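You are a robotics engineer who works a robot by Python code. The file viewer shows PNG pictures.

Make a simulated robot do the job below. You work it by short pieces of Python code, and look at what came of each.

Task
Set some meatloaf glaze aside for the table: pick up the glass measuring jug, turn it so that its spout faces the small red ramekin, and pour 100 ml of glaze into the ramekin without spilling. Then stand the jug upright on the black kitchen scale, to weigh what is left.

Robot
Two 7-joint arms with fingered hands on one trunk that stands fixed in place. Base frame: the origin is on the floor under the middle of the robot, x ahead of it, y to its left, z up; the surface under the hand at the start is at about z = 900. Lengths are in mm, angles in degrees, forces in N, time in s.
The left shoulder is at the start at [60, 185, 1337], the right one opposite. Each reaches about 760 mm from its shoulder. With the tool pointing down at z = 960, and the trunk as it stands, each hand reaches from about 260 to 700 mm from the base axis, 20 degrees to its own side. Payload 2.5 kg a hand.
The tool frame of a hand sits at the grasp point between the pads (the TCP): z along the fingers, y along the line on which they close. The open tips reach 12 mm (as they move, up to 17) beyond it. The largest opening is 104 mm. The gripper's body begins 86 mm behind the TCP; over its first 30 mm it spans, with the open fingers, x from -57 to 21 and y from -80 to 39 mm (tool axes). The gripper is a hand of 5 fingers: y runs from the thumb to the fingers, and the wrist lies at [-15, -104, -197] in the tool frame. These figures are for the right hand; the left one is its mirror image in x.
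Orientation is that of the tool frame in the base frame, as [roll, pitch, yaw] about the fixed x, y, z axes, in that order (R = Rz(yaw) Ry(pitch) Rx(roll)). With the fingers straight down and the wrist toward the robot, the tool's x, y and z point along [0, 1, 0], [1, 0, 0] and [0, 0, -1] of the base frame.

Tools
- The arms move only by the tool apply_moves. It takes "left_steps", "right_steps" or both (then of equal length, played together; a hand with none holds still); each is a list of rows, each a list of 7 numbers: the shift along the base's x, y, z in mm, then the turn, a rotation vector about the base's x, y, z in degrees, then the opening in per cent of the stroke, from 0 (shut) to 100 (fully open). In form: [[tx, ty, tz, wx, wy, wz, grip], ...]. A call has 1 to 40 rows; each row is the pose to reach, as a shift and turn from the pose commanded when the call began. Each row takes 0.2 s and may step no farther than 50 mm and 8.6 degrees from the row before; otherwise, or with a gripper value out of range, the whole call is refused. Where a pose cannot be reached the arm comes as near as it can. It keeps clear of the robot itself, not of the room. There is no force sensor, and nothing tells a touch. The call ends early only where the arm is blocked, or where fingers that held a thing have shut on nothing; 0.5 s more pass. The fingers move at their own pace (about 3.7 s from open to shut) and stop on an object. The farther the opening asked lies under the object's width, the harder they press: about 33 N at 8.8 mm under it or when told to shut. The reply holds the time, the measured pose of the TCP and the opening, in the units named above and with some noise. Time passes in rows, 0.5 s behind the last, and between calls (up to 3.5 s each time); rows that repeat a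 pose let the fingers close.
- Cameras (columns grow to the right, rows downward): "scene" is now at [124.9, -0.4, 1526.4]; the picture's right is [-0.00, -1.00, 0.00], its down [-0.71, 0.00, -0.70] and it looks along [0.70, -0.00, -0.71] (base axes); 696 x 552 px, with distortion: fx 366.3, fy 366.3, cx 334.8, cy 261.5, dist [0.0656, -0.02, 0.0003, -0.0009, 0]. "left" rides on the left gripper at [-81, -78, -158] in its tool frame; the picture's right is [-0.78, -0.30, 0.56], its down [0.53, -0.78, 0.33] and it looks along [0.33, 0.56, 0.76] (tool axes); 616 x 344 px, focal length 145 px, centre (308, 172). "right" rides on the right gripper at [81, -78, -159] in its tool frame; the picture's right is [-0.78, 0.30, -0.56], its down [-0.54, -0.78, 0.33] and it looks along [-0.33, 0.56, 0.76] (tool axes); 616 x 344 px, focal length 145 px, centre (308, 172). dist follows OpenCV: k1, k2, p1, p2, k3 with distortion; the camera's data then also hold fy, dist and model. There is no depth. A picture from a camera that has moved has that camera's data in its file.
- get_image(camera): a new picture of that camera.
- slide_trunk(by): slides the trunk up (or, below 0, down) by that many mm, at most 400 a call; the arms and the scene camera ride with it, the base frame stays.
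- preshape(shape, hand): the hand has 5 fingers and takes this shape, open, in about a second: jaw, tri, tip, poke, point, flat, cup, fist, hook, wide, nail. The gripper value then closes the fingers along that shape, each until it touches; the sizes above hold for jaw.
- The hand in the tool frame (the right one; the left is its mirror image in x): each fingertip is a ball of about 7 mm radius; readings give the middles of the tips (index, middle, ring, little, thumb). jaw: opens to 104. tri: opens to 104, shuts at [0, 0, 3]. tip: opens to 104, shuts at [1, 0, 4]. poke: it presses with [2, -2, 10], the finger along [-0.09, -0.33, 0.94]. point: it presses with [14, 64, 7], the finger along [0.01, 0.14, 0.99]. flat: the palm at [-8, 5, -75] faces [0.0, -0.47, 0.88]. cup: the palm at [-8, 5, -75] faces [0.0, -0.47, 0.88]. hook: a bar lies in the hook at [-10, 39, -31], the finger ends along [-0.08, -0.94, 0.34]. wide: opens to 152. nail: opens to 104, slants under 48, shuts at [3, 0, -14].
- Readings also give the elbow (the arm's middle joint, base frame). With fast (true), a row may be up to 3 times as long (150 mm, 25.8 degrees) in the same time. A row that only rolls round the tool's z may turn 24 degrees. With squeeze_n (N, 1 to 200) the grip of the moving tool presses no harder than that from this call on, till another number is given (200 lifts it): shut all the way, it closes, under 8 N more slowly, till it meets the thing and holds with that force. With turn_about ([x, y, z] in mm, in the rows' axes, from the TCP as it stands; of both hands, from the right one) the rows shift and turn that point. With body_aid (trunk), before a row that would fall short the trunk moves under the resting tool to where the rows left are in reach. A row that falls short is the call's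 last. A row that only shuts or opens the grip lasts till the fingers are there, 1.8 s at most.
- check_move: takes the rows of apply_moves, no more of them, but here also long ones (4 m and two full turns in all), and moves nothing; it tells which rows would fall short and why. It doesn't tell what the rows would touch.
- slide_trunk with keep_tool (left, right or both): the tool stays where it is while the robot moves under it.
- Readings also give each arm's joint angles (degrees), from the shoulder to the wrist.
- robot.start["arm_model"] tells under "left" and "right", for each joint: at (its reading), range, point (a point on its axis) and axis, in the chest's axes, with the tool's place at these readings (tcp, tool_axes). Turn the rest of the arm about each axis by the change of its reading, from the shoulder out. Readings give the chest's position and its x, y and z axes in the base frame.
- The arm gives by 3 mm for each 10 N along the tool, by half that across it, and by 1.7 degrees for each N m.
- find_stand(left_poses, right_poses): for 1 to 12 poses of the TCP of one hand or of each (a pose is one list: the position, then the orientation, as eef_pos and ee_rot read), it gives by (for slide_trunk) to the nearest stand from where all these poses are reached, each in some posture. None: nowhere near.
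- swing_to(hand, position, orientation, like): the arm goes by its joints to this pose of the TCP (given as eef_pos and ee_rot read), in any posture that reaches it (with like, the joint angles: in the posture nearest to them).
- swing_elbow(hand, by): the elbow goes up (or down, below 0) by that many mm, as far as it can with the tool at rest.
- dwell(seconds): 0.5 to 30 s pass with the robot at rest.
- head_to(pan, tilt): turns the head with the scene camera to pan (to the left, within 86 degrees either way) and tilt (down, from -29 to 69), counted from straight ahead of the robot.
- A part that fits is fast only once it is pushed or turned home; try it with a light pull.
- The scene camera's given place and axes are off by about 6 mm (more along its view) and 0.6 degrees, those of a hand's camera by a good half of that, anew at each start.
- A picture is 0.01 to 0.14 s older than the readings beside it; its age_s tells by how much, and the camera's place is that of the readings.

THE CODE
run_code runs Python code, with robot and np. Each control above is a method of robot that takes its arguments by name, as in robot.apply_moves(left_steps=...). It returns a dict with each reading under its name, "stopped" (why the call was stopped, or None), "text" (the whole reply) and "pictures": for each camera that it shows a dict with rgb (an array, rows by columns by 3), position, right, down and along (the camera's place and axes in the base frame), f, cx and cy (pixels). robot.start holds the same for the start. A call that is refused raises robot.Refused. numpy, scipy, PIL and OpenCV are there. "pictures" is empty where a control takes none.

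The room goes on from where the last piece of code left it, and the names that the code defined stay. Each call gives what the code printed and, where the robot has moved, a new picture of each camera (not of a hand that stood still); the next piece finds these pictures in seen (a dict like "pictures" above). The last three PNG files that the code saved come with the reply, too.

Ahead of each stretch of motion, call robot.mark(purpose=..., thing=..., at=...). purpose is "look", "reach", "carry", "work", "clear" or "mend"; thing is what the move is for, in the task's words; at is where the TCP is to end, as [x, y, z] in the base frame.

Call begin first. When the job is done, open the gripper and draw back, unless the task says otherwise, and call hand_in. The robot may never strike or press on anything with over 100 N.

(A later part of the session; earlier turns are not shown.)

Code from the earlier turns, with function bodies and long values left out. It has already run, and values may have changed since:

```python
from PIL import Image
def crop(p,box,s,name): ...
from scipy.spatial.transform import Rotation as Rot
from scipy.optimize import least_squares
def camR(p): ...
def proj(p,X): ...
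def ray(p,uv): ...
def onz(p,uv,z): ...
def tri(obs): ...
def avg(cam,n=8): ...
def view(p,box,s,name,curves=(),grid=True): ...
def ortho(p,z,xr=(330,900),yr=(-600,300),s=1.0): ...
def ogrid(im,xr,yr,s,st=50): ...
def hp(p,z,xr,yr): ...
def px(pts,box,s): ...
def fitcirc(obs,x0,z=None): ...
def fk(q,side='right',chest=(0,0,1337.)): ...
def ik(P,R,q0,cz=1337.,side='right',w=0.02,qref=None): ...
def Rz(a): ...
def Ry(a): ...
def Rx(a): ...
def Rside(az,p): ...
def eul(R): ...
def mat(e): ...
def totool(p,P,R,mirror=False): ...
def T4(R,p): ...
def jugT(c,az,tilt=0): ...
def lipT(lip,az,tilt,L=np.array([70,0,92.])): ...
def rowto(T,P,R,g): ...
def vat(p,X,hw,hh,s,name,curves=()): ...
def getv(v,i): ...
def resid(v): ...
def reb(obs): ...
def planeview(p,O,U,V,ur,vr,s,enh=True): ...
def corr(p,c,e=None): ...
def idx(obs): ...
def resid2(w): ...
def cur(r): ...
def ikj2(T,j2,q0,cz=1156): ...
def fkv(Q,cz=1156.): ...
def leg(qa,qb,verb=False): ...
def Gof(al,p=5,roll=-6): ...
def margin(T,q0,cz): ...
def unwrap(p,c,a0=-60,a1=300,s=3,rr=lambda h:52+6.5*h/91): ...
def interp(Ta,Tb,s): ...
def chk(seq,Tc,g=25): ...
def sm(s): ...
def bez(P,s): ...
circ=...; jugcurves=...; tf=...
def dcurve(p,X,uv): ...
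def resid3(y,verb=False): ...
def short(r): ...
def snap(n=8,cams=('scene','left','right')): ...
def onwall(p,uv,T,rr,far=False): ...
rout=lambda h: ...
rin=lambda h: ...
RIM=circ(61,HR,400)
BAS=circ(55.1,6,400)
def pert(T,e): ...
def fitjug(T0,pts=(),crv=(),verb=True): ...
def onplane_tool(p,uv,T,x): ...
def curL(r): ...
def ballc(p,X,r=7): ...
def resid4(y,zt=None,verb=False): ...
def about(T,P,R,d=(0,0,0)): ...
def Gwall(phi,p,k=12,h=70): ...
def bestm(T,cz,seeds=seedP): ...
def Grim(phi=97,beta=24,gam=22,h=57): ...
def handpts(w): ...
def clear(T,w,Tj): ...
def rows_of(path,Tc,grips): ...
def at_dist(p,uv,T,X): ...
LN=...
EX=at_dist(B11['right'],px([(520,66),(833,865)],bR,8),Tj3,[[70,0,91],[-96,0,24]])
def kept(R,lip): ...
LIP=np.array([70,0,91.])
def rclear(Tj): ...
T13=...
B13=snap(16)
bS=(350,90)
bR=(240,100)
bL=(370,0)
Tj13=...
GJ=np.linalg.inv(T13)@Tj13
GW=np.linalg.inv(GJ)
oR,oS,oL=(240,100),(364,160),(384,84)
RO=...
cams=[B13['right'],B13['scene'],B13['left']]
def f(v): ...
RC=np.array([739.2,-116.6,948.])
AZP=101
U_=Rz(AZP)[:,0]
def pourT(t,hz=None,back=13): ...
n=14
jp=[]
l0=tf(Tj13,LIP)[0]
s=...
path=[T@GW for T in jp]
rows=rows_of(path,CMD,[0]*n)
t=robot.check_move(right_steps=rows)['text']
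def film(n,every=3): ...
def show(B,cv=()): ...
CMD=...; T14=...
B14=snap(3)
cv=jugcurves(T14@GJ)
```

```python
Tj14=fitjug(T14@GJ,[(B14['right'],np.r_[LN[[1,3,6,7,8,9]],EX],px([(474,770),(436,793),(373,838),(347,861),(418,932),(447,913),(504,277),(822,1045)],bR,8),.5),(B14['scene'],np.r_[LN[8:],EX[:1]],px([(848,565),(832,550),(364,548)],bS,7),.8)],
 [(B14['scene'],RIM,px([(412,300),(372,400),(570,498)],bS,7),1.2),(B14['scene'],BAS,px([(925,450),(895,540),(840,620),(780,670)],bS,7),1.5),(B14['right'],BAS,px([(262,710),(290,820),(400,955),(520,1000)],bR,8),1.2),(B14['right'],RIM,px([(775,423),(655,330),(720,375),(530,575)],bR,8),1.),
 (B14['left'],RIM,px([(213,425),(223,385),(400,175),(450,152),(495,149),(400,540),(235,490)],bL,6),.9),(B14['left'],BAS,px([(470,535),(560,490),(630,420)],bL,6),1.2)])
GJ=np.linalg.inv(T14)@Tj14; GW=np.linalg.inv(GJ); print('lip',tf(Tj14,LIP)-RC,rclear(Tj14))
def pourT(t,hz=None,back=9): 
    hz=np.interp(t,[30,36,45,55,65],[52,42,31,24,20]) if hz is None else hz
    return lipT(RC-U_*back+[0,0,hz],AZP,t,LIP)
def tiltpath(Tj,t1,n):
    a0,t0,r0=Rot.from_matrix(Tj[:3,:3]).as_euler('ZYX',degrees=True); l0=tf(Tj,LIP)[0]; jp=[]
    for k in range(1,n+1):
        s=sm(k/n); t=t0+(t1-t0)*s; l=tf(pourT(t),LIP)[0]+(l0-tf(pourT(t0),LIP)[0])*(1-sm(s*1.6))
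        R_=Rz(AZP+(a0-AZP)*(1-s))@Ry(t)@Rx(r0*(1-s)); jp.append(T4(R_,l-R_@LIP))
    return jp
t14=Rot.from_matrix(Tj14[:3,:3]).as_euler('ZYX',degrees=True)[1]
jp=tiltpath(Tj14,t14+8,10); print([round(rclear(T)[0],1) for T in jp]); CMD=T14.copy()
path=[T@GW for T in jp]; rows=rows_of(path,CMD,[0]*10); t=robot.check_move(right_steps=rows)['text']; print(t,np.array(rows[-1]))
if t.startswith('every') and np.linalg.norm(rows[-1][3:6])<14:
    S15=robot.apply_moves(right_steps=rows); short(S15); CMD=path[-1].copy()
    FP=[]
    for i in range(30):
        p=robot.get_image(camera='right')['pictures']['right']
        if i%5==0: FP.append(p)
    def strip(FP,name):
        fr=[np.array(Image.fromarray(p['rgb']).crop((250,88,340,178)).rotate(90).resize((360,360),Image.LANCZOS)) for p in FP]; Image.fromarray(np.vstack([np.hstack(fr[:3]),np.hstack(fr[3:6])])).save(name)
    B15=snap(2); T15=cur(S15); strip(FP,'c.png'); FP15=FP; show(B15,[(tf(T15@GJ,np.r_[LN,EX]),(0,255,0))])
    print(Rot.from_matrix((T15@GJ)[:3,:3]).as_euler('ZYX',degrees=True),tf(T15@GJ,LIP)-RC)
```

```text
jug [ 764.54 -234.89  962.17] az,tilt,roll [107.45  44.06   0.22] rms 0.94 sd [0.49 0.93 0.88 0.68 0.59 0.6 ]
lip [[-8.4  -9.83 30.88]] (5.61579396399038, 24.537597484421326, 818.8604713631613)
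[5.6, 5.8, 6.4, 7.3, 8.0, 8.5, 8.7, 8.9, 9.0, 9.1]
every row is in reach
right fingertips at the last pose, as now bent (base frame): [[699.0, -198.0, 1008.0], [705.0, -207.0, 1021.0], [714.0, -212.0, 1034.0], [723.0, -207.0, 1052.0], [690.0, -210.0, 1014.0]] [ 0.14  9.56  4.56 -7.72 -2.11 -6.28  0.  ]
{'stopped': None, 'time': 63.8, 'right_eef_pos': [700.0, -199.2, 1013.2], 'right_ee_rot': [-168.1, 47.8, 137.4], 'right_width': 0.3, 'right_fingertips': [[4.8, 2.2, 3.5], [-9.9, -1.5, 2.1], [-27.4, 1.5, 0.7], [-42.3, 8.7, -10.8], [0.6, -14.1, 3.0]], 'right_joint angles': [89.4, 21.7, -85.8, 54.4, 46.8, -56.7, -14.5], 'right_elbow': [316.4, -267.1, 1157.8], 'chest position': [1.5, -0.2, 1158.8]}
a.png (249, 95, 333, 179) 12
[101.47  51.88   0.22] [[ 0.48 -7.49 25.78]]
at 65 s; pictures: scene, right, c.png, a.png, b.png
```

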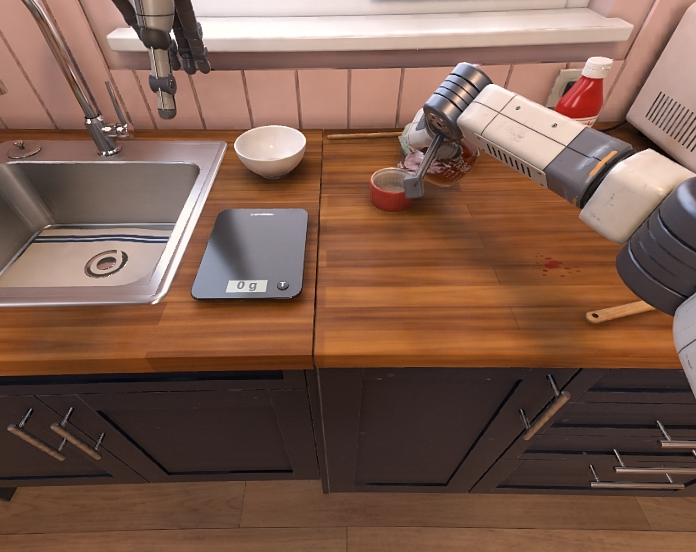

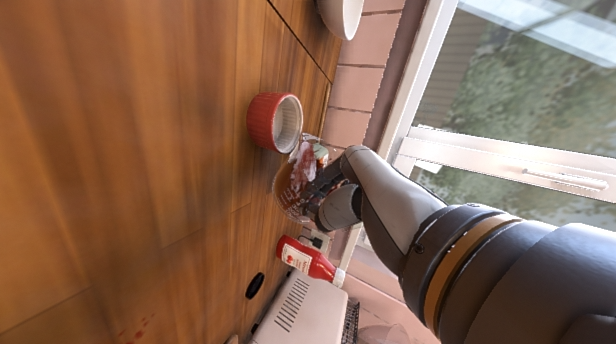

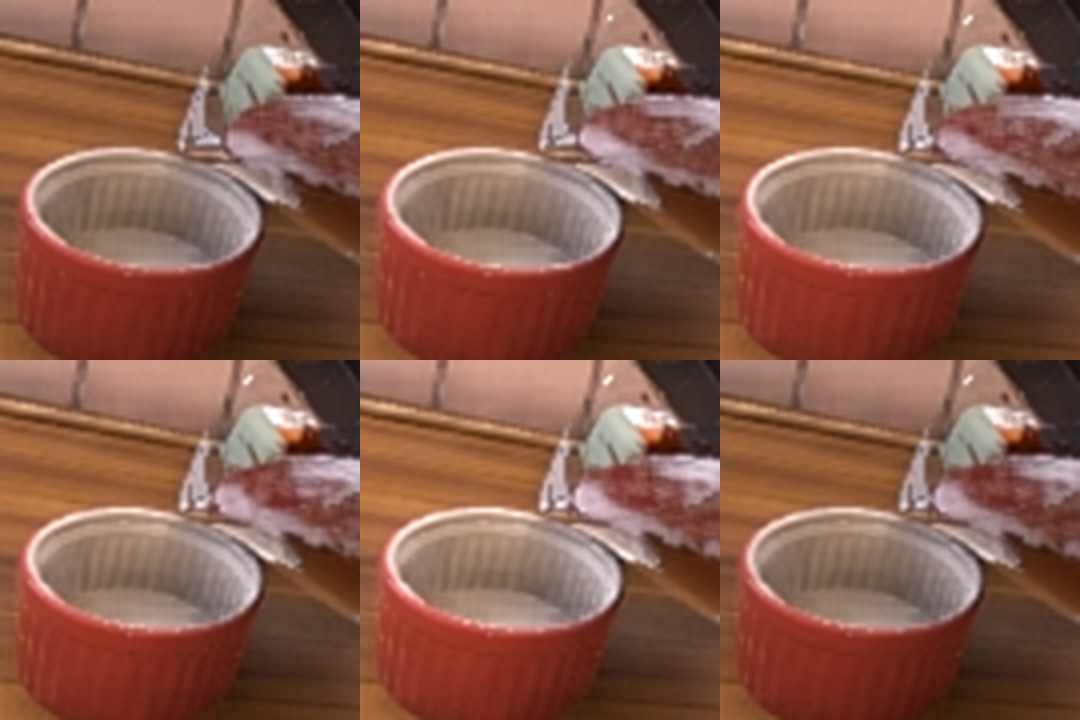

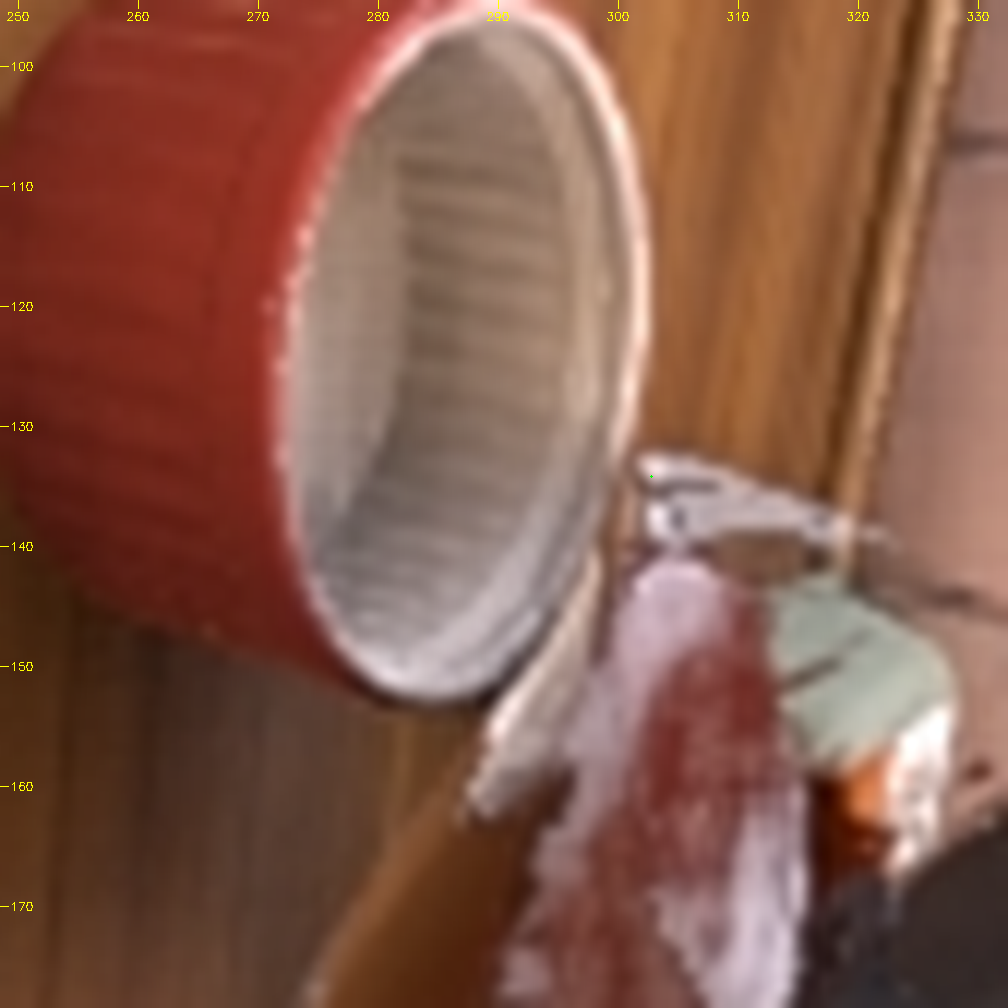

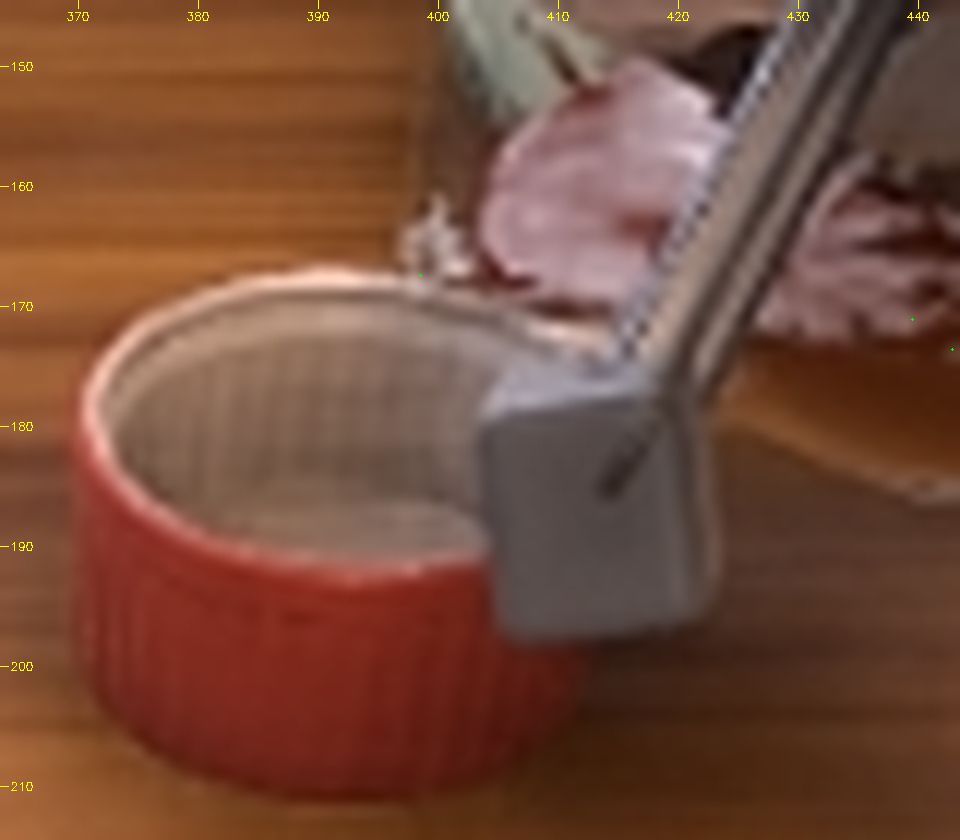

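```python
Pb=snap(1)
AZP=103; U_=Rz(AZP)[:,0]
jp=tiltpath(T15@GJ,58,7); CMD=T15.copy()
path=[T@GW for T in jp]; rows=rows_of(path,CMD,[0]*7); t=robot.check_move(right_steps=rows)['text']; print(t,np.array(rows[-1]))
if t.startswith('every'):
    S16=robot.apply_moves(right_steps=rows); short(S16); CMD=path[-1].copy()
    FP=[Pb['right']]
    for i in range(29):
        p=robot.get_image(camera='right')['pictures']['right']
        if i%7==0: FP.append(p)
    B16=snap(1); T16=cur(S16); strip(FP,'c.png'); FP16=FP; cv=jugcurves(T16@GJ)
    view(B16['right'],(240,85,380,245),7,'a.png',cv); view(B16['left'],(370,0,546,140),6,'b.png',cv)
    print(Rot.from_matrix((T16@GJ)[:3,:3]).as_euler('ZYX',degrees=True),tf(T16@GJ,LIP)-RC)
```

```text
every row is in reach
right fingertips at the last pose, as now bent (base frame): [[702.0, -197.0, 1011.0], [707.0, -203.0, 1025.0], [717.0, -208.0, 1040.0], [725.0, -200.0, 1056.0], [692.0, -208.0, 1020.0]] [ 2.68  2.    3.7  -5.96 -1.42  1.71  0.  ]
{'stopped': None, 'time': 66.9, 'right_eef_pos': [702.9, -197.2, 1018.9], 'right_ee_rot': [-162.3, 53.0, 143.0], 'right_width': 0.3, 'right_fingertips': [[4.8, 2.2, 3.5], [-9.9, -1.5, 2.1], [-27.4, 1.5, 0.7], [-42.3, 7.9, -10.8], [0.8, -13.3, 2.8]], 'right_joint angles': [89.7, 20.5, -88.1, 55.1, 42.3, -57.3, -14.3], 'right_elbow': [321.0, -260.5, 1157.4], 'chest position': [1.5, -0.2, 1158.8]}
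[102.12  58.24  -0.35] [[ 3.15 -9.32 24.72]]
at 67 s; pictures: scene, right, c.png, a.png, b.png
```

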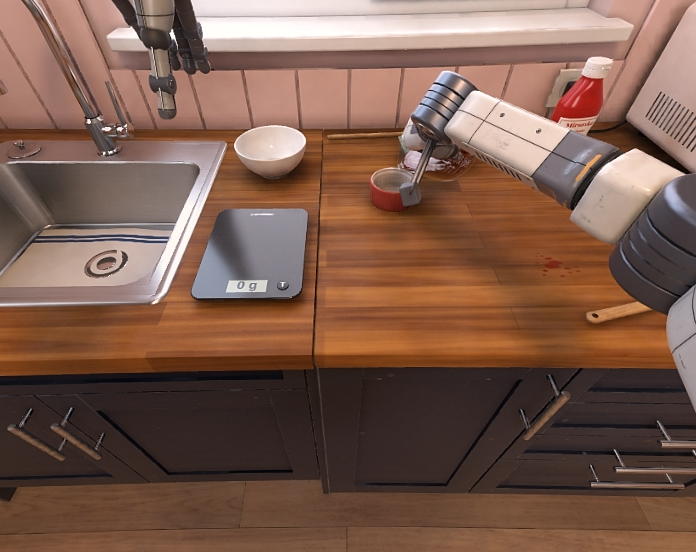

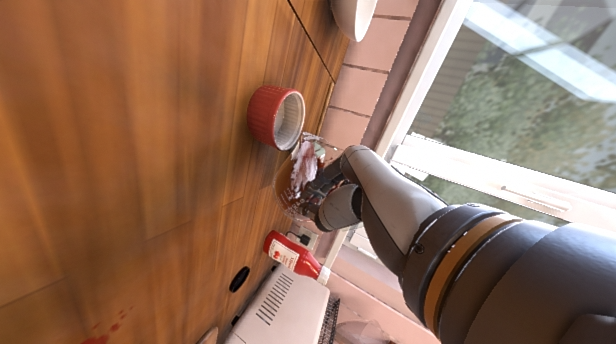

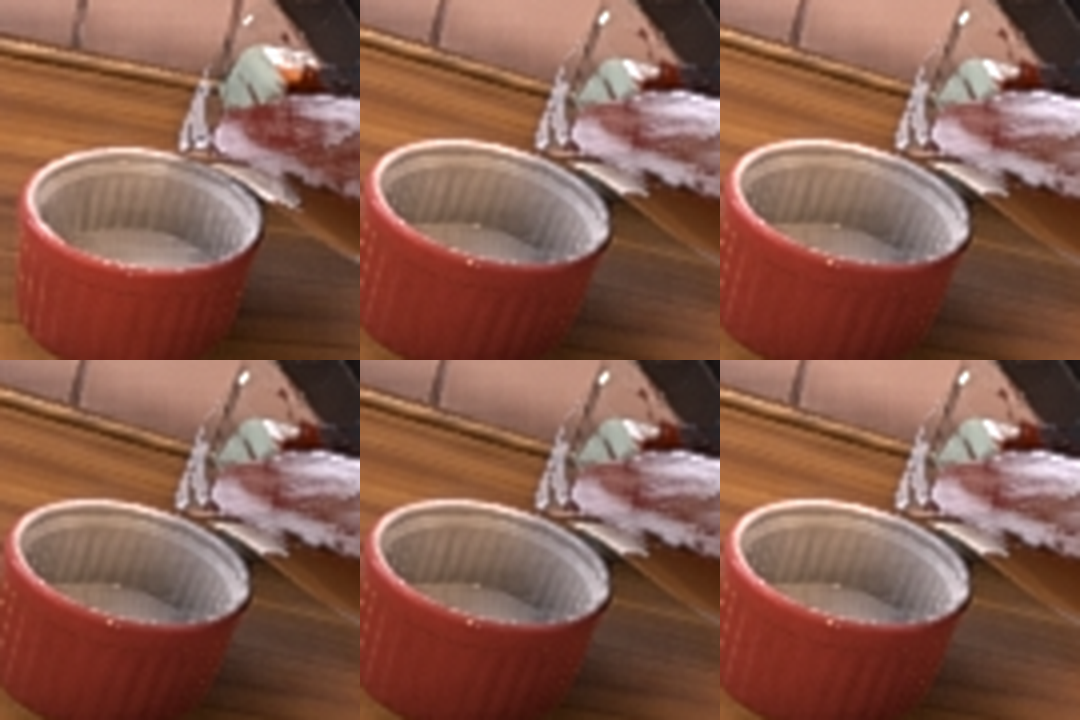

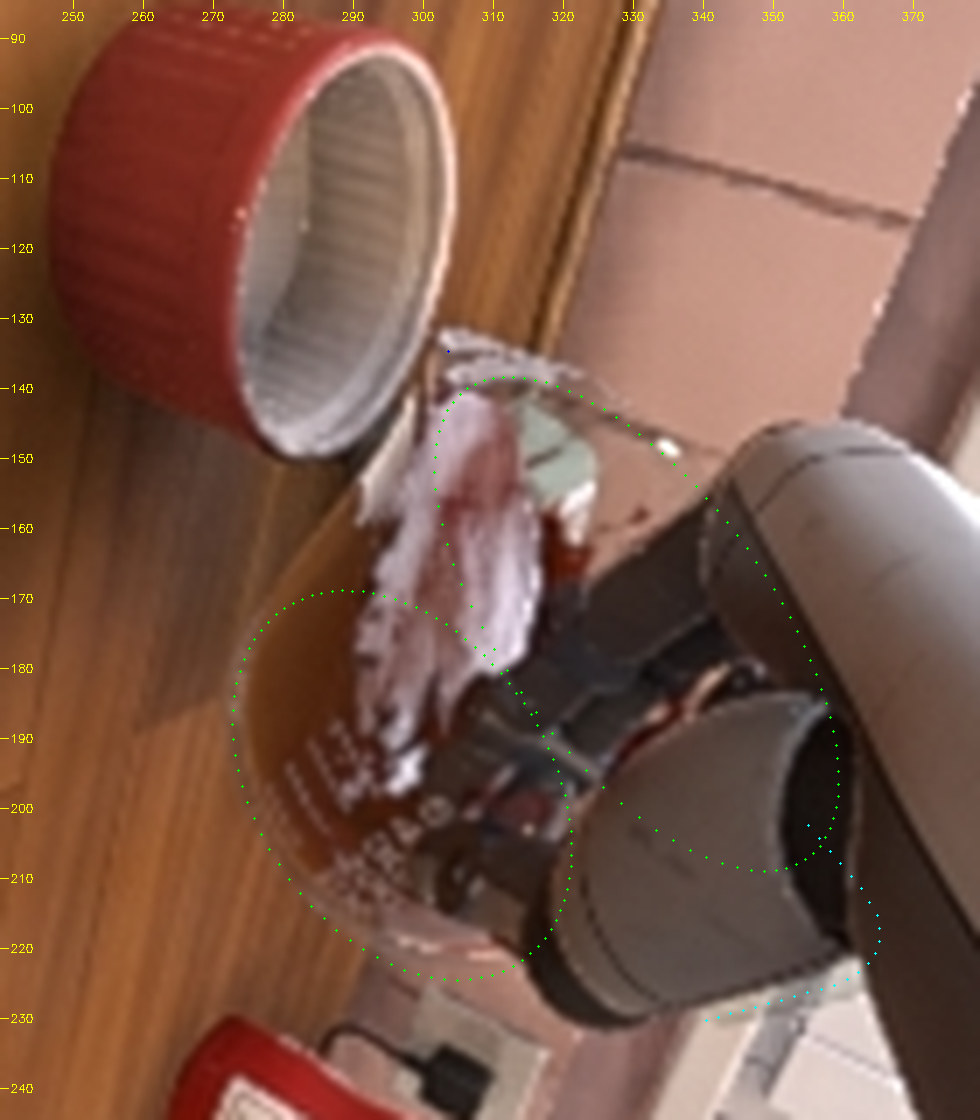

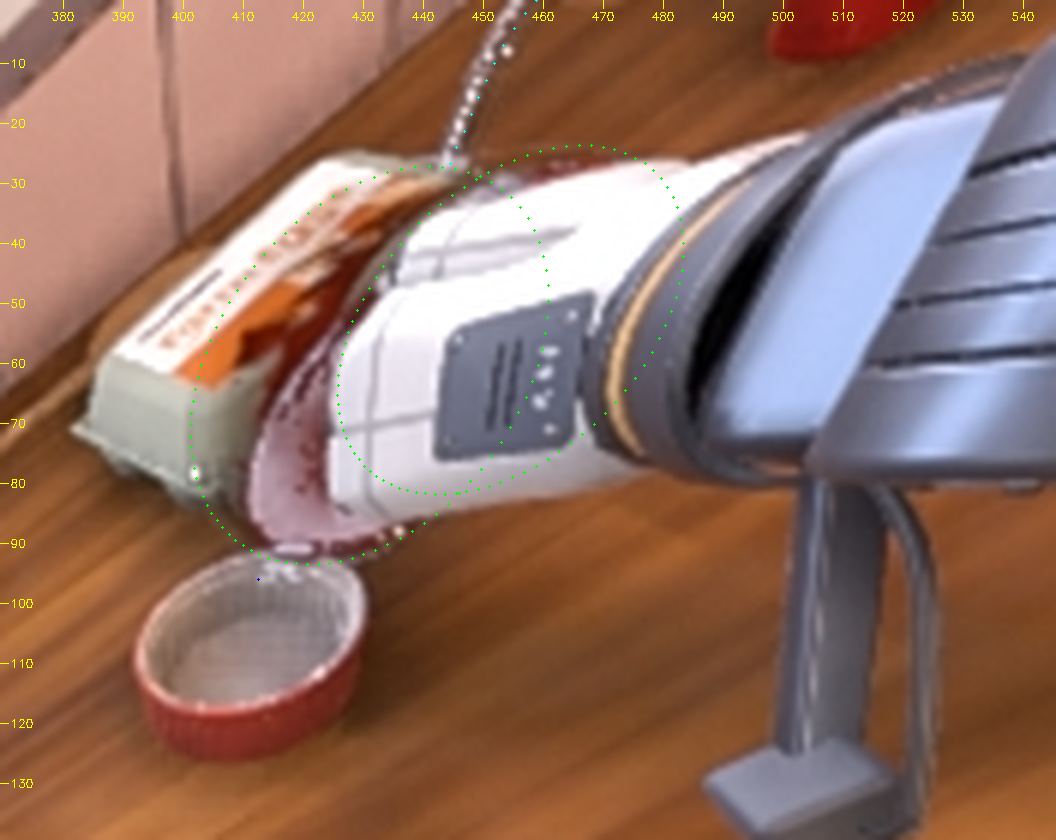

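```python
B16=snap(2); cv=jugcurves(T16@GJ)
view(B16['right'],(240,85,380,245),7,'a.png'); view(B16['scene'],(350,110,490,220),7,'b.png',cv); view(B16['left'],(380,60,460,135),10,'c.png')
```

```text
at 67 s; pictures: a.png, b.png, c.png
```

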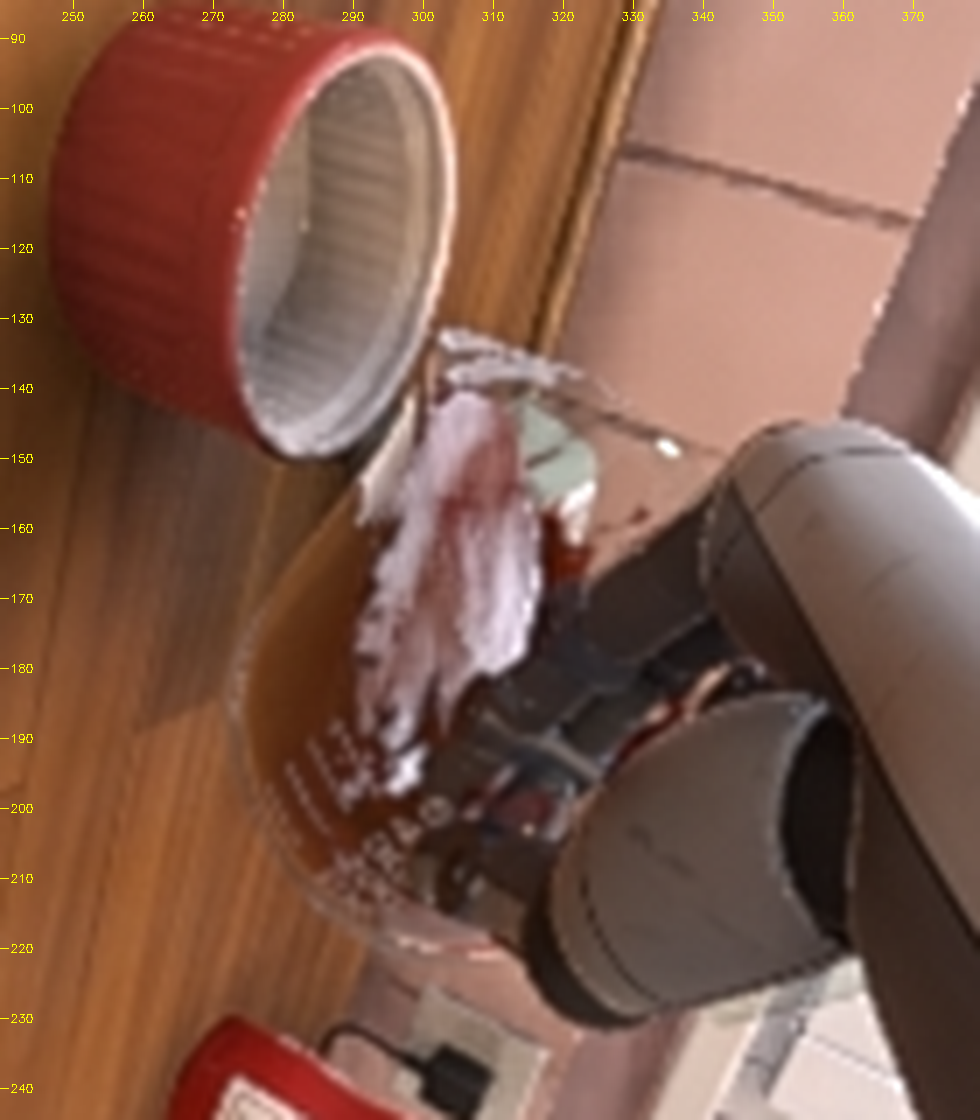

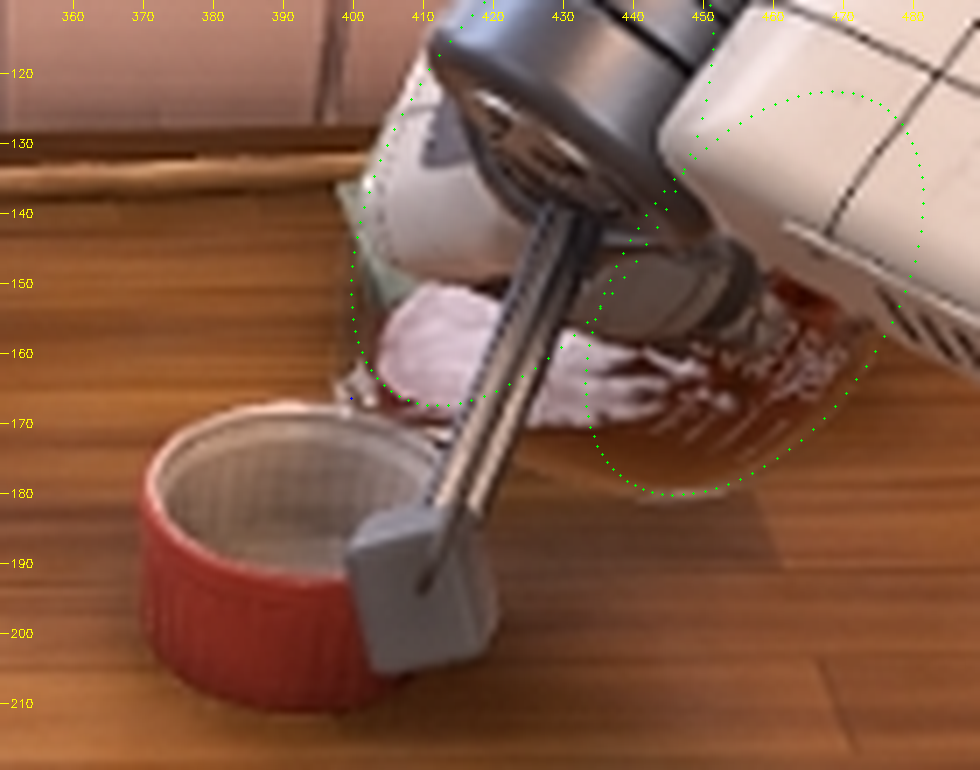

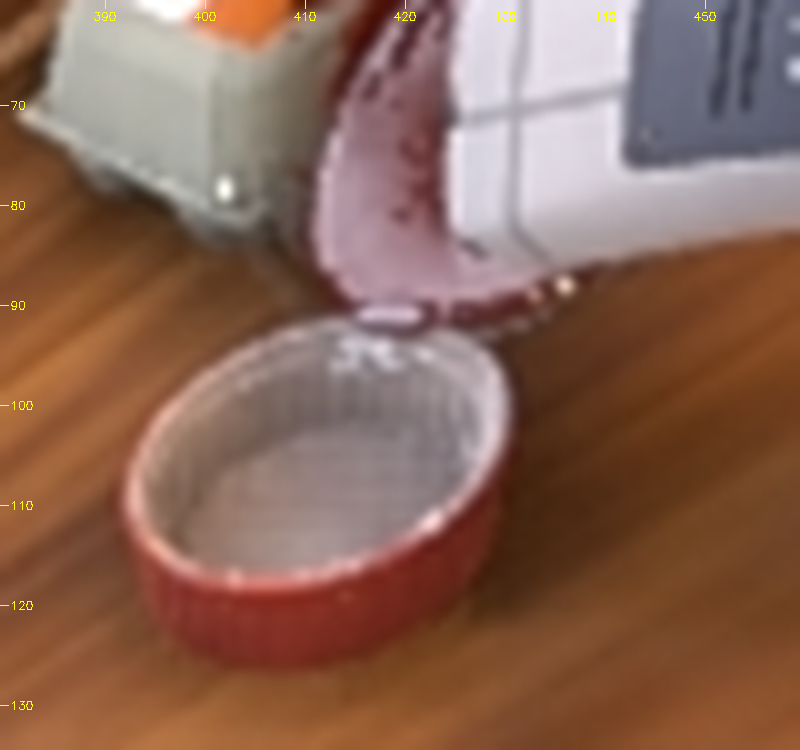

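```python
S17=robot.dwell(seconds=1.5); short(S17)
B17=snap(1); T17=cur(S17)
view(B17['right'],(240,85,380,245),7,'a.png'); view(B17['scene'],(350,110,490,220),7,'b.png'); view(B17['left'],(380,60,460,135),10,'c.png')
```

```text
{'stopped': None, 'time': 68.4, 'right_eef_pos': [702.2, -197.8, 1018.7], 'right_ee_rot': [-162.4, 52.9, 142.9], 'right_width': 0.3, 'right_fingertips': [[4.8, 2.2, 3.5], [-9.9, -1.5, 2.1], [-27.4, 1.5, 0.7], [-42.3, 7.9, -10.8], [0.8, -13.3, 2.8]], 'right_joint angles': [89.6, 20.5, -88.1, 55.1, 42.3, -57.3, -14.3], 'right_elbow': [321.0, -260.5, 1157.4], 'chest position': [1.6, -0.2, 1158.8]}
at 68 s; pictures: scene, a.png, b.png, c.png
```

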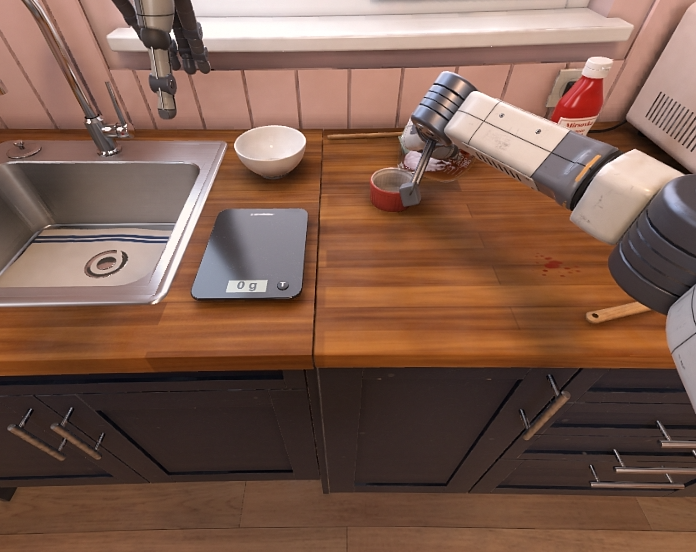

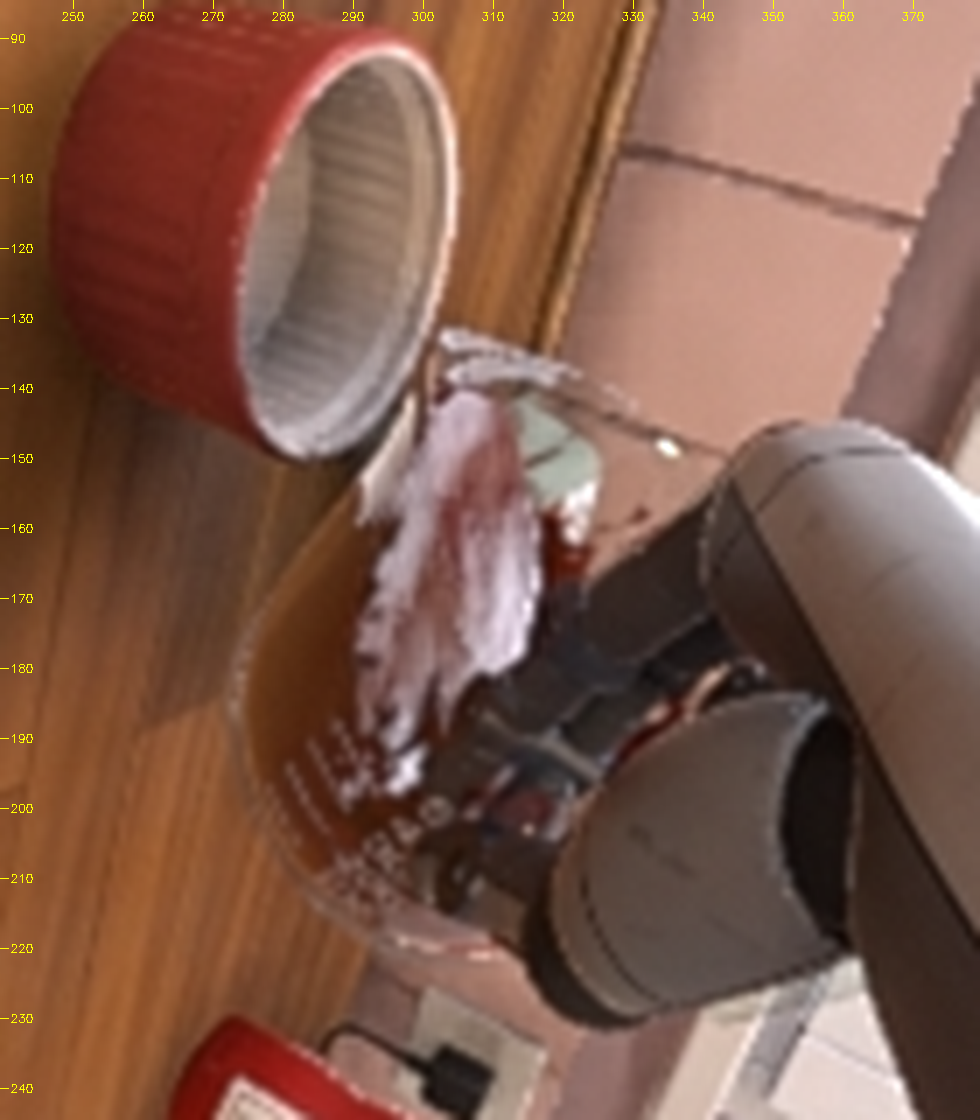

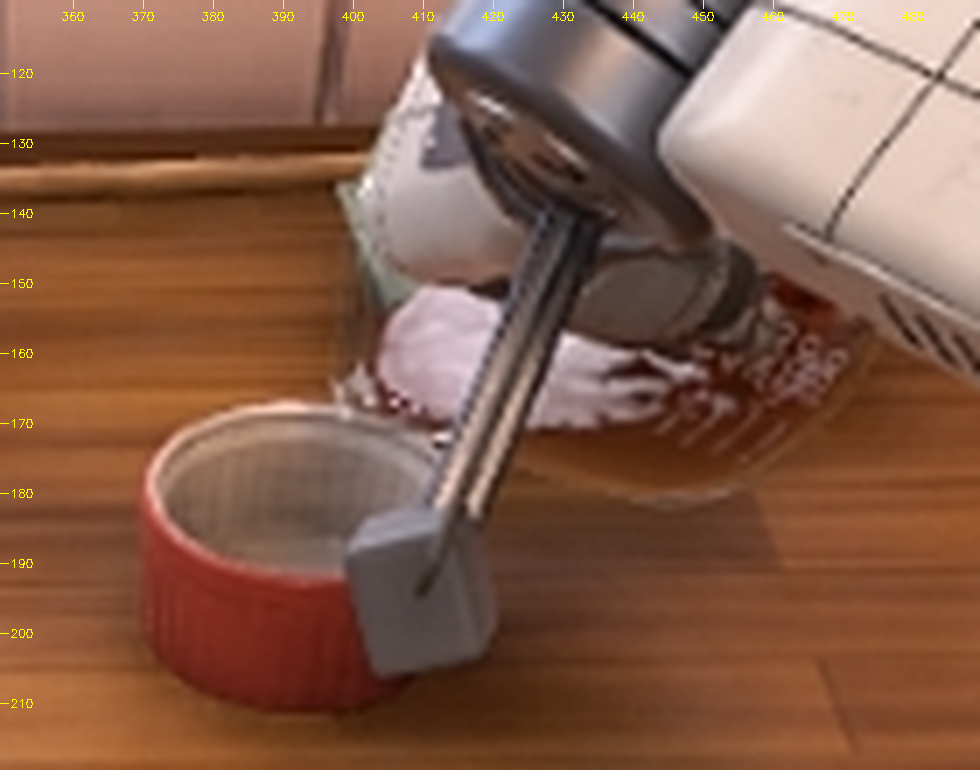

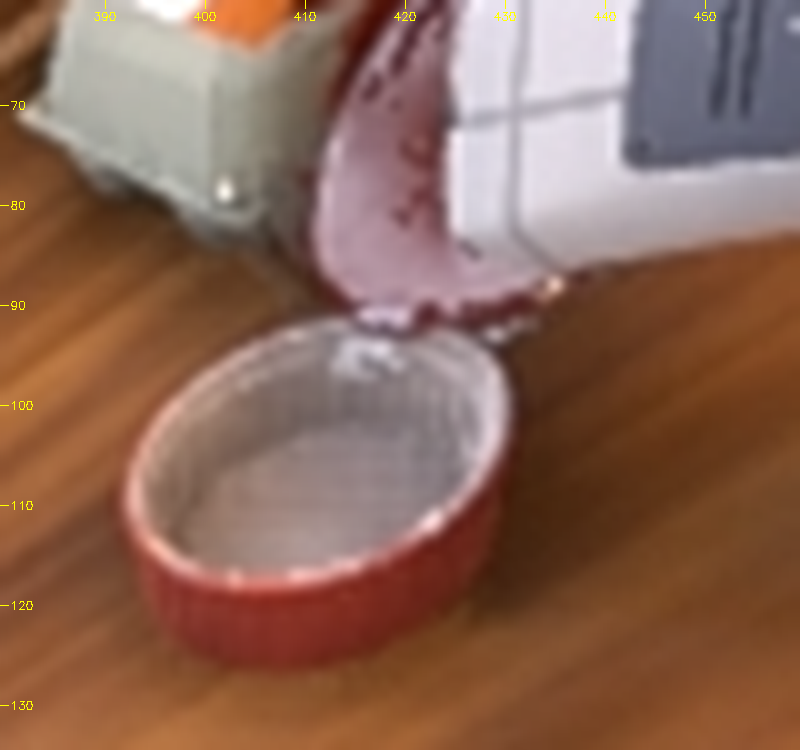

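```python
AZP=107; U_=Rz(AZP)[:,0]
def pourT(t,hz=None,back=9): 
    hz=np.interp(t,[30,36,45,55,65],[52,44,33,25,21]) if hz is None else hz
    return lipT(RC-U_*back+[0,0,hz],AZP,t,LIP)
def step(t1,n,Tc=None):
    global CMD
    if Tc is not None: CMD=Tc.copy()
    jp=tiltpath(CMD@GJ,t1,n); path=[T@GW for T in jp]; r=robot.apply_moves(right_steps=rows_of(path,CMD,[0]*n)); CMD=path[-1].copy(); short(r)
    T=cur(r)@GJ; print(Rot.from_matrix(T[:3,:3]).as_euler('ZYX',degrees=True),tf(T,LIP)-RC); return r
Tc=interp(T16,T17,.5)
print(chk([pourT(t)@GW for t in [63,68,73,78,83,88]],Tc,0))
S18=step(63,6,Tc); FP=[]
for i in range(26):
    p=robot.get_image(camera='right')['pictures']['right']
    if i%5==0: FP.append(p)
B18=snap(1); strip(FP,'c.png'); FP18=FP
view(B18['right'],(240,75,380,245),6,'a.png'); view(B18['scene'],(350,110,490,220),7,'b.png')
```

```text
every row is in reach
{'stopped': None, 'time': 69.9, 'right_eef_pos': [707.2, -196.6, 1022.2], 'right_ee_rot': [-156.6, 56.2, 152.4], 'right_width': 0.3, 'right_fingertips': [[4.8, 2.2, 3.5], [-9.9, -1.5, 2.1], [-27.4, -0.4, 1.4], [-42.3, 7.9, -10.8], [0.8, -13.3, 2.8]], 'right_joint angles': [89.7, 21.5, -89.4, 57.2, 40.8, -55.2, -18.0], 'right_elbow': [316.5, -262.8, 1156.9], 'chest position': [1.5, -0.2, 1158.8]}
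[107.29  62.83   0.12] [[ 2.37 -9.49 23.05]]
at 72 s; pictures: scene, right, c.png, a.png, b.png
```

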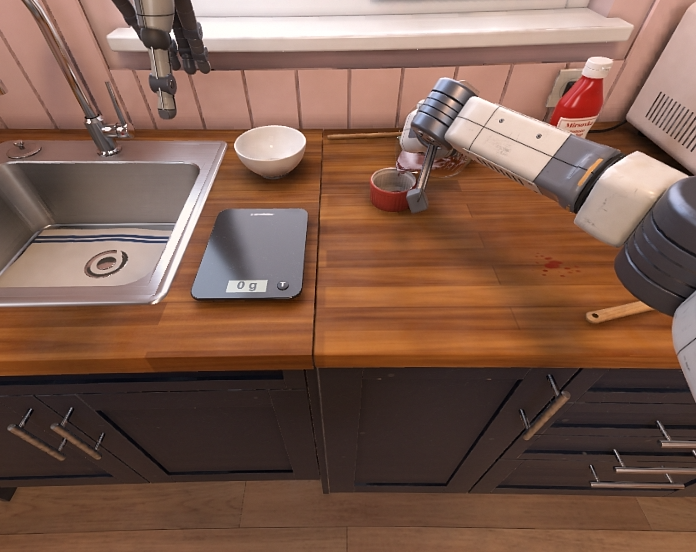

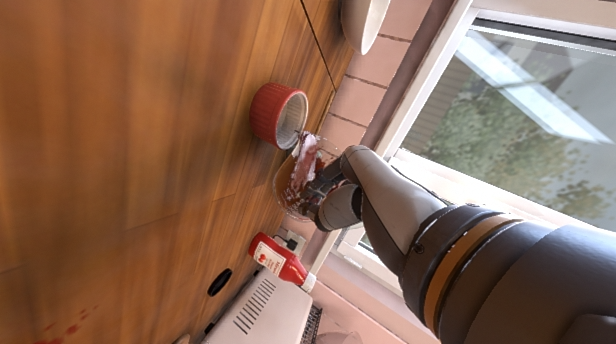

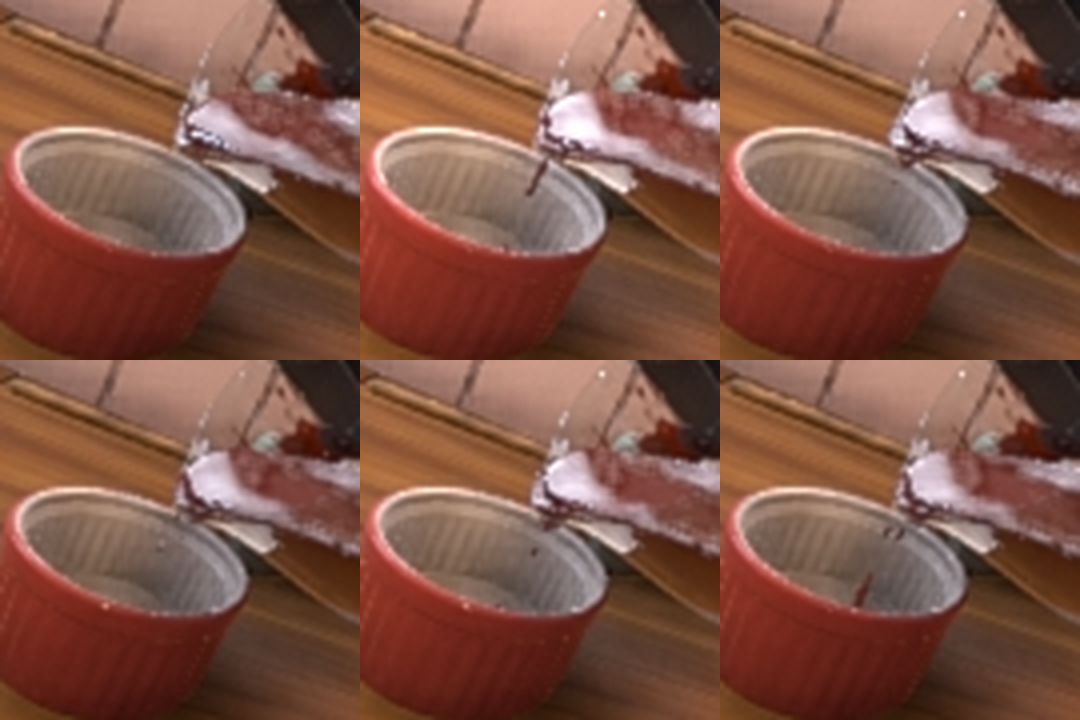

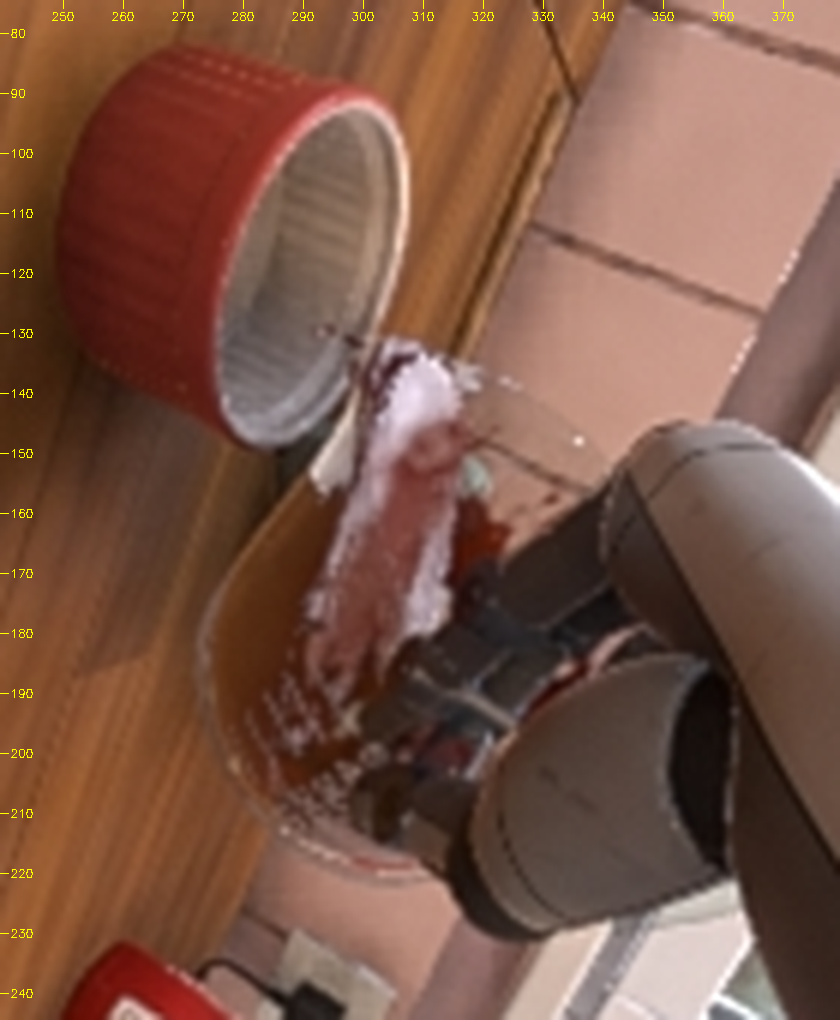

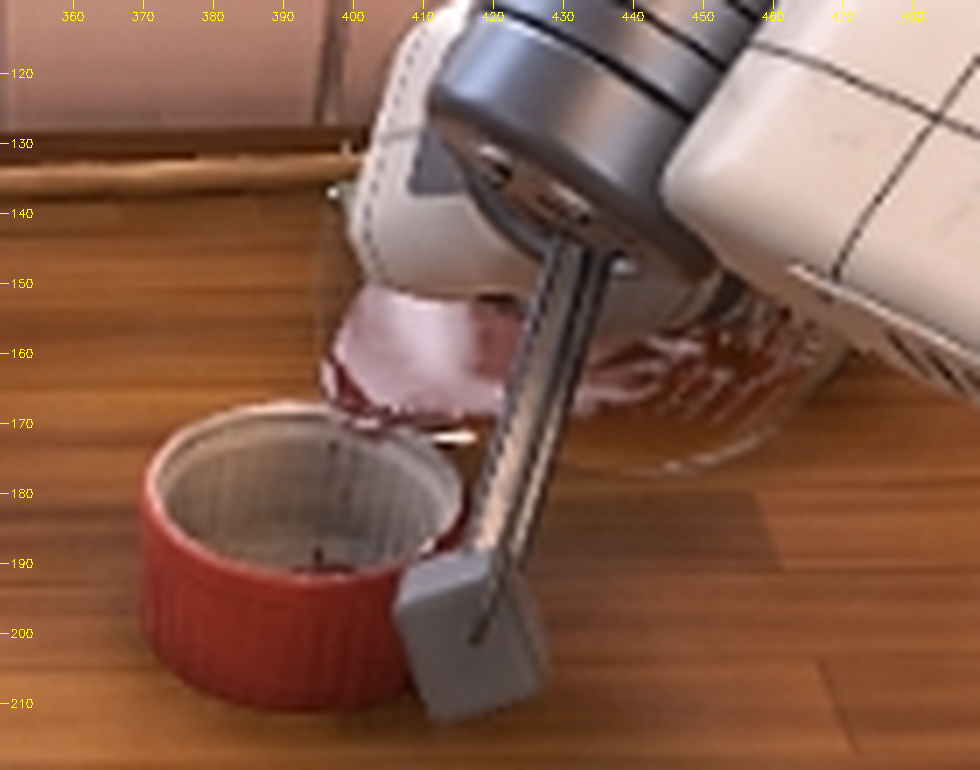

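```python
Pb=snap(1); AZP=109; U_=Rz(AZP)[:,0]
def pourT(t,hz=None,back=6): 
    hz=np.interp(t,[30,36,45,55,65],[54,46,35,27,22]) if hz is None else hz
    return lipT(RC-U_*back+[0,0,hz],AZP,t,LIP)
S19=step(69,6); FP=[Pb['right']]
for i in range(17):
    p=robot.get_image(camera='right')['pictures']['right']
    if i%4==0: FP.append(p)
B19=snap(1); strip(FP,'c.png'); FP19=FP
def tri3(B,name,cv=()):
    ims=[]
    for c,hw,s in [('right',36,7),('scene',36,7),('left',28,9)]:
        u,v=np.round(proj(B[c],RC+[0,0,-5])[0]).astype(int); view(B[c],(int(u-hw),int(v-hw),int(u+hw),int(v+hw)),s,name,cv); ims.append(np.array(Image.open(name)))
    Image.fromarray(np.hstack(ims)).save(name)
tri3(Pb,'a.png'); tri3(B19,'b.png')
```

```text
{'stopped': None, 'time': 77.8, 'right_eef_pos': [708.2, -190.2, 1026.5], 'right_ee_rot': [-147.8, 60.3, 162.3], 'right_width': 0.3, 'right_fingertips': [[6.1, 1.6, 4.2], [-9.9, -1.5, 2.1], [-27.6, -0.8, 0.8], [-42.2, 6.2, -11.3], [0.8, -13.3, 2.8]], 'right_joint angles': [89.8, 20.9, -91.6, 59.4, 36.1, -55.7, -17.8], 'right_elbow': [316.1, -264.6, 1157.4], 'chest position': [1.5, -0.2, 1158.8]}
[109.61  69.01   0.03] [[ 2.37 -7.18 21.53]]
at 79 s; pictures: scene, right, c.png, a.png, b.png
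```

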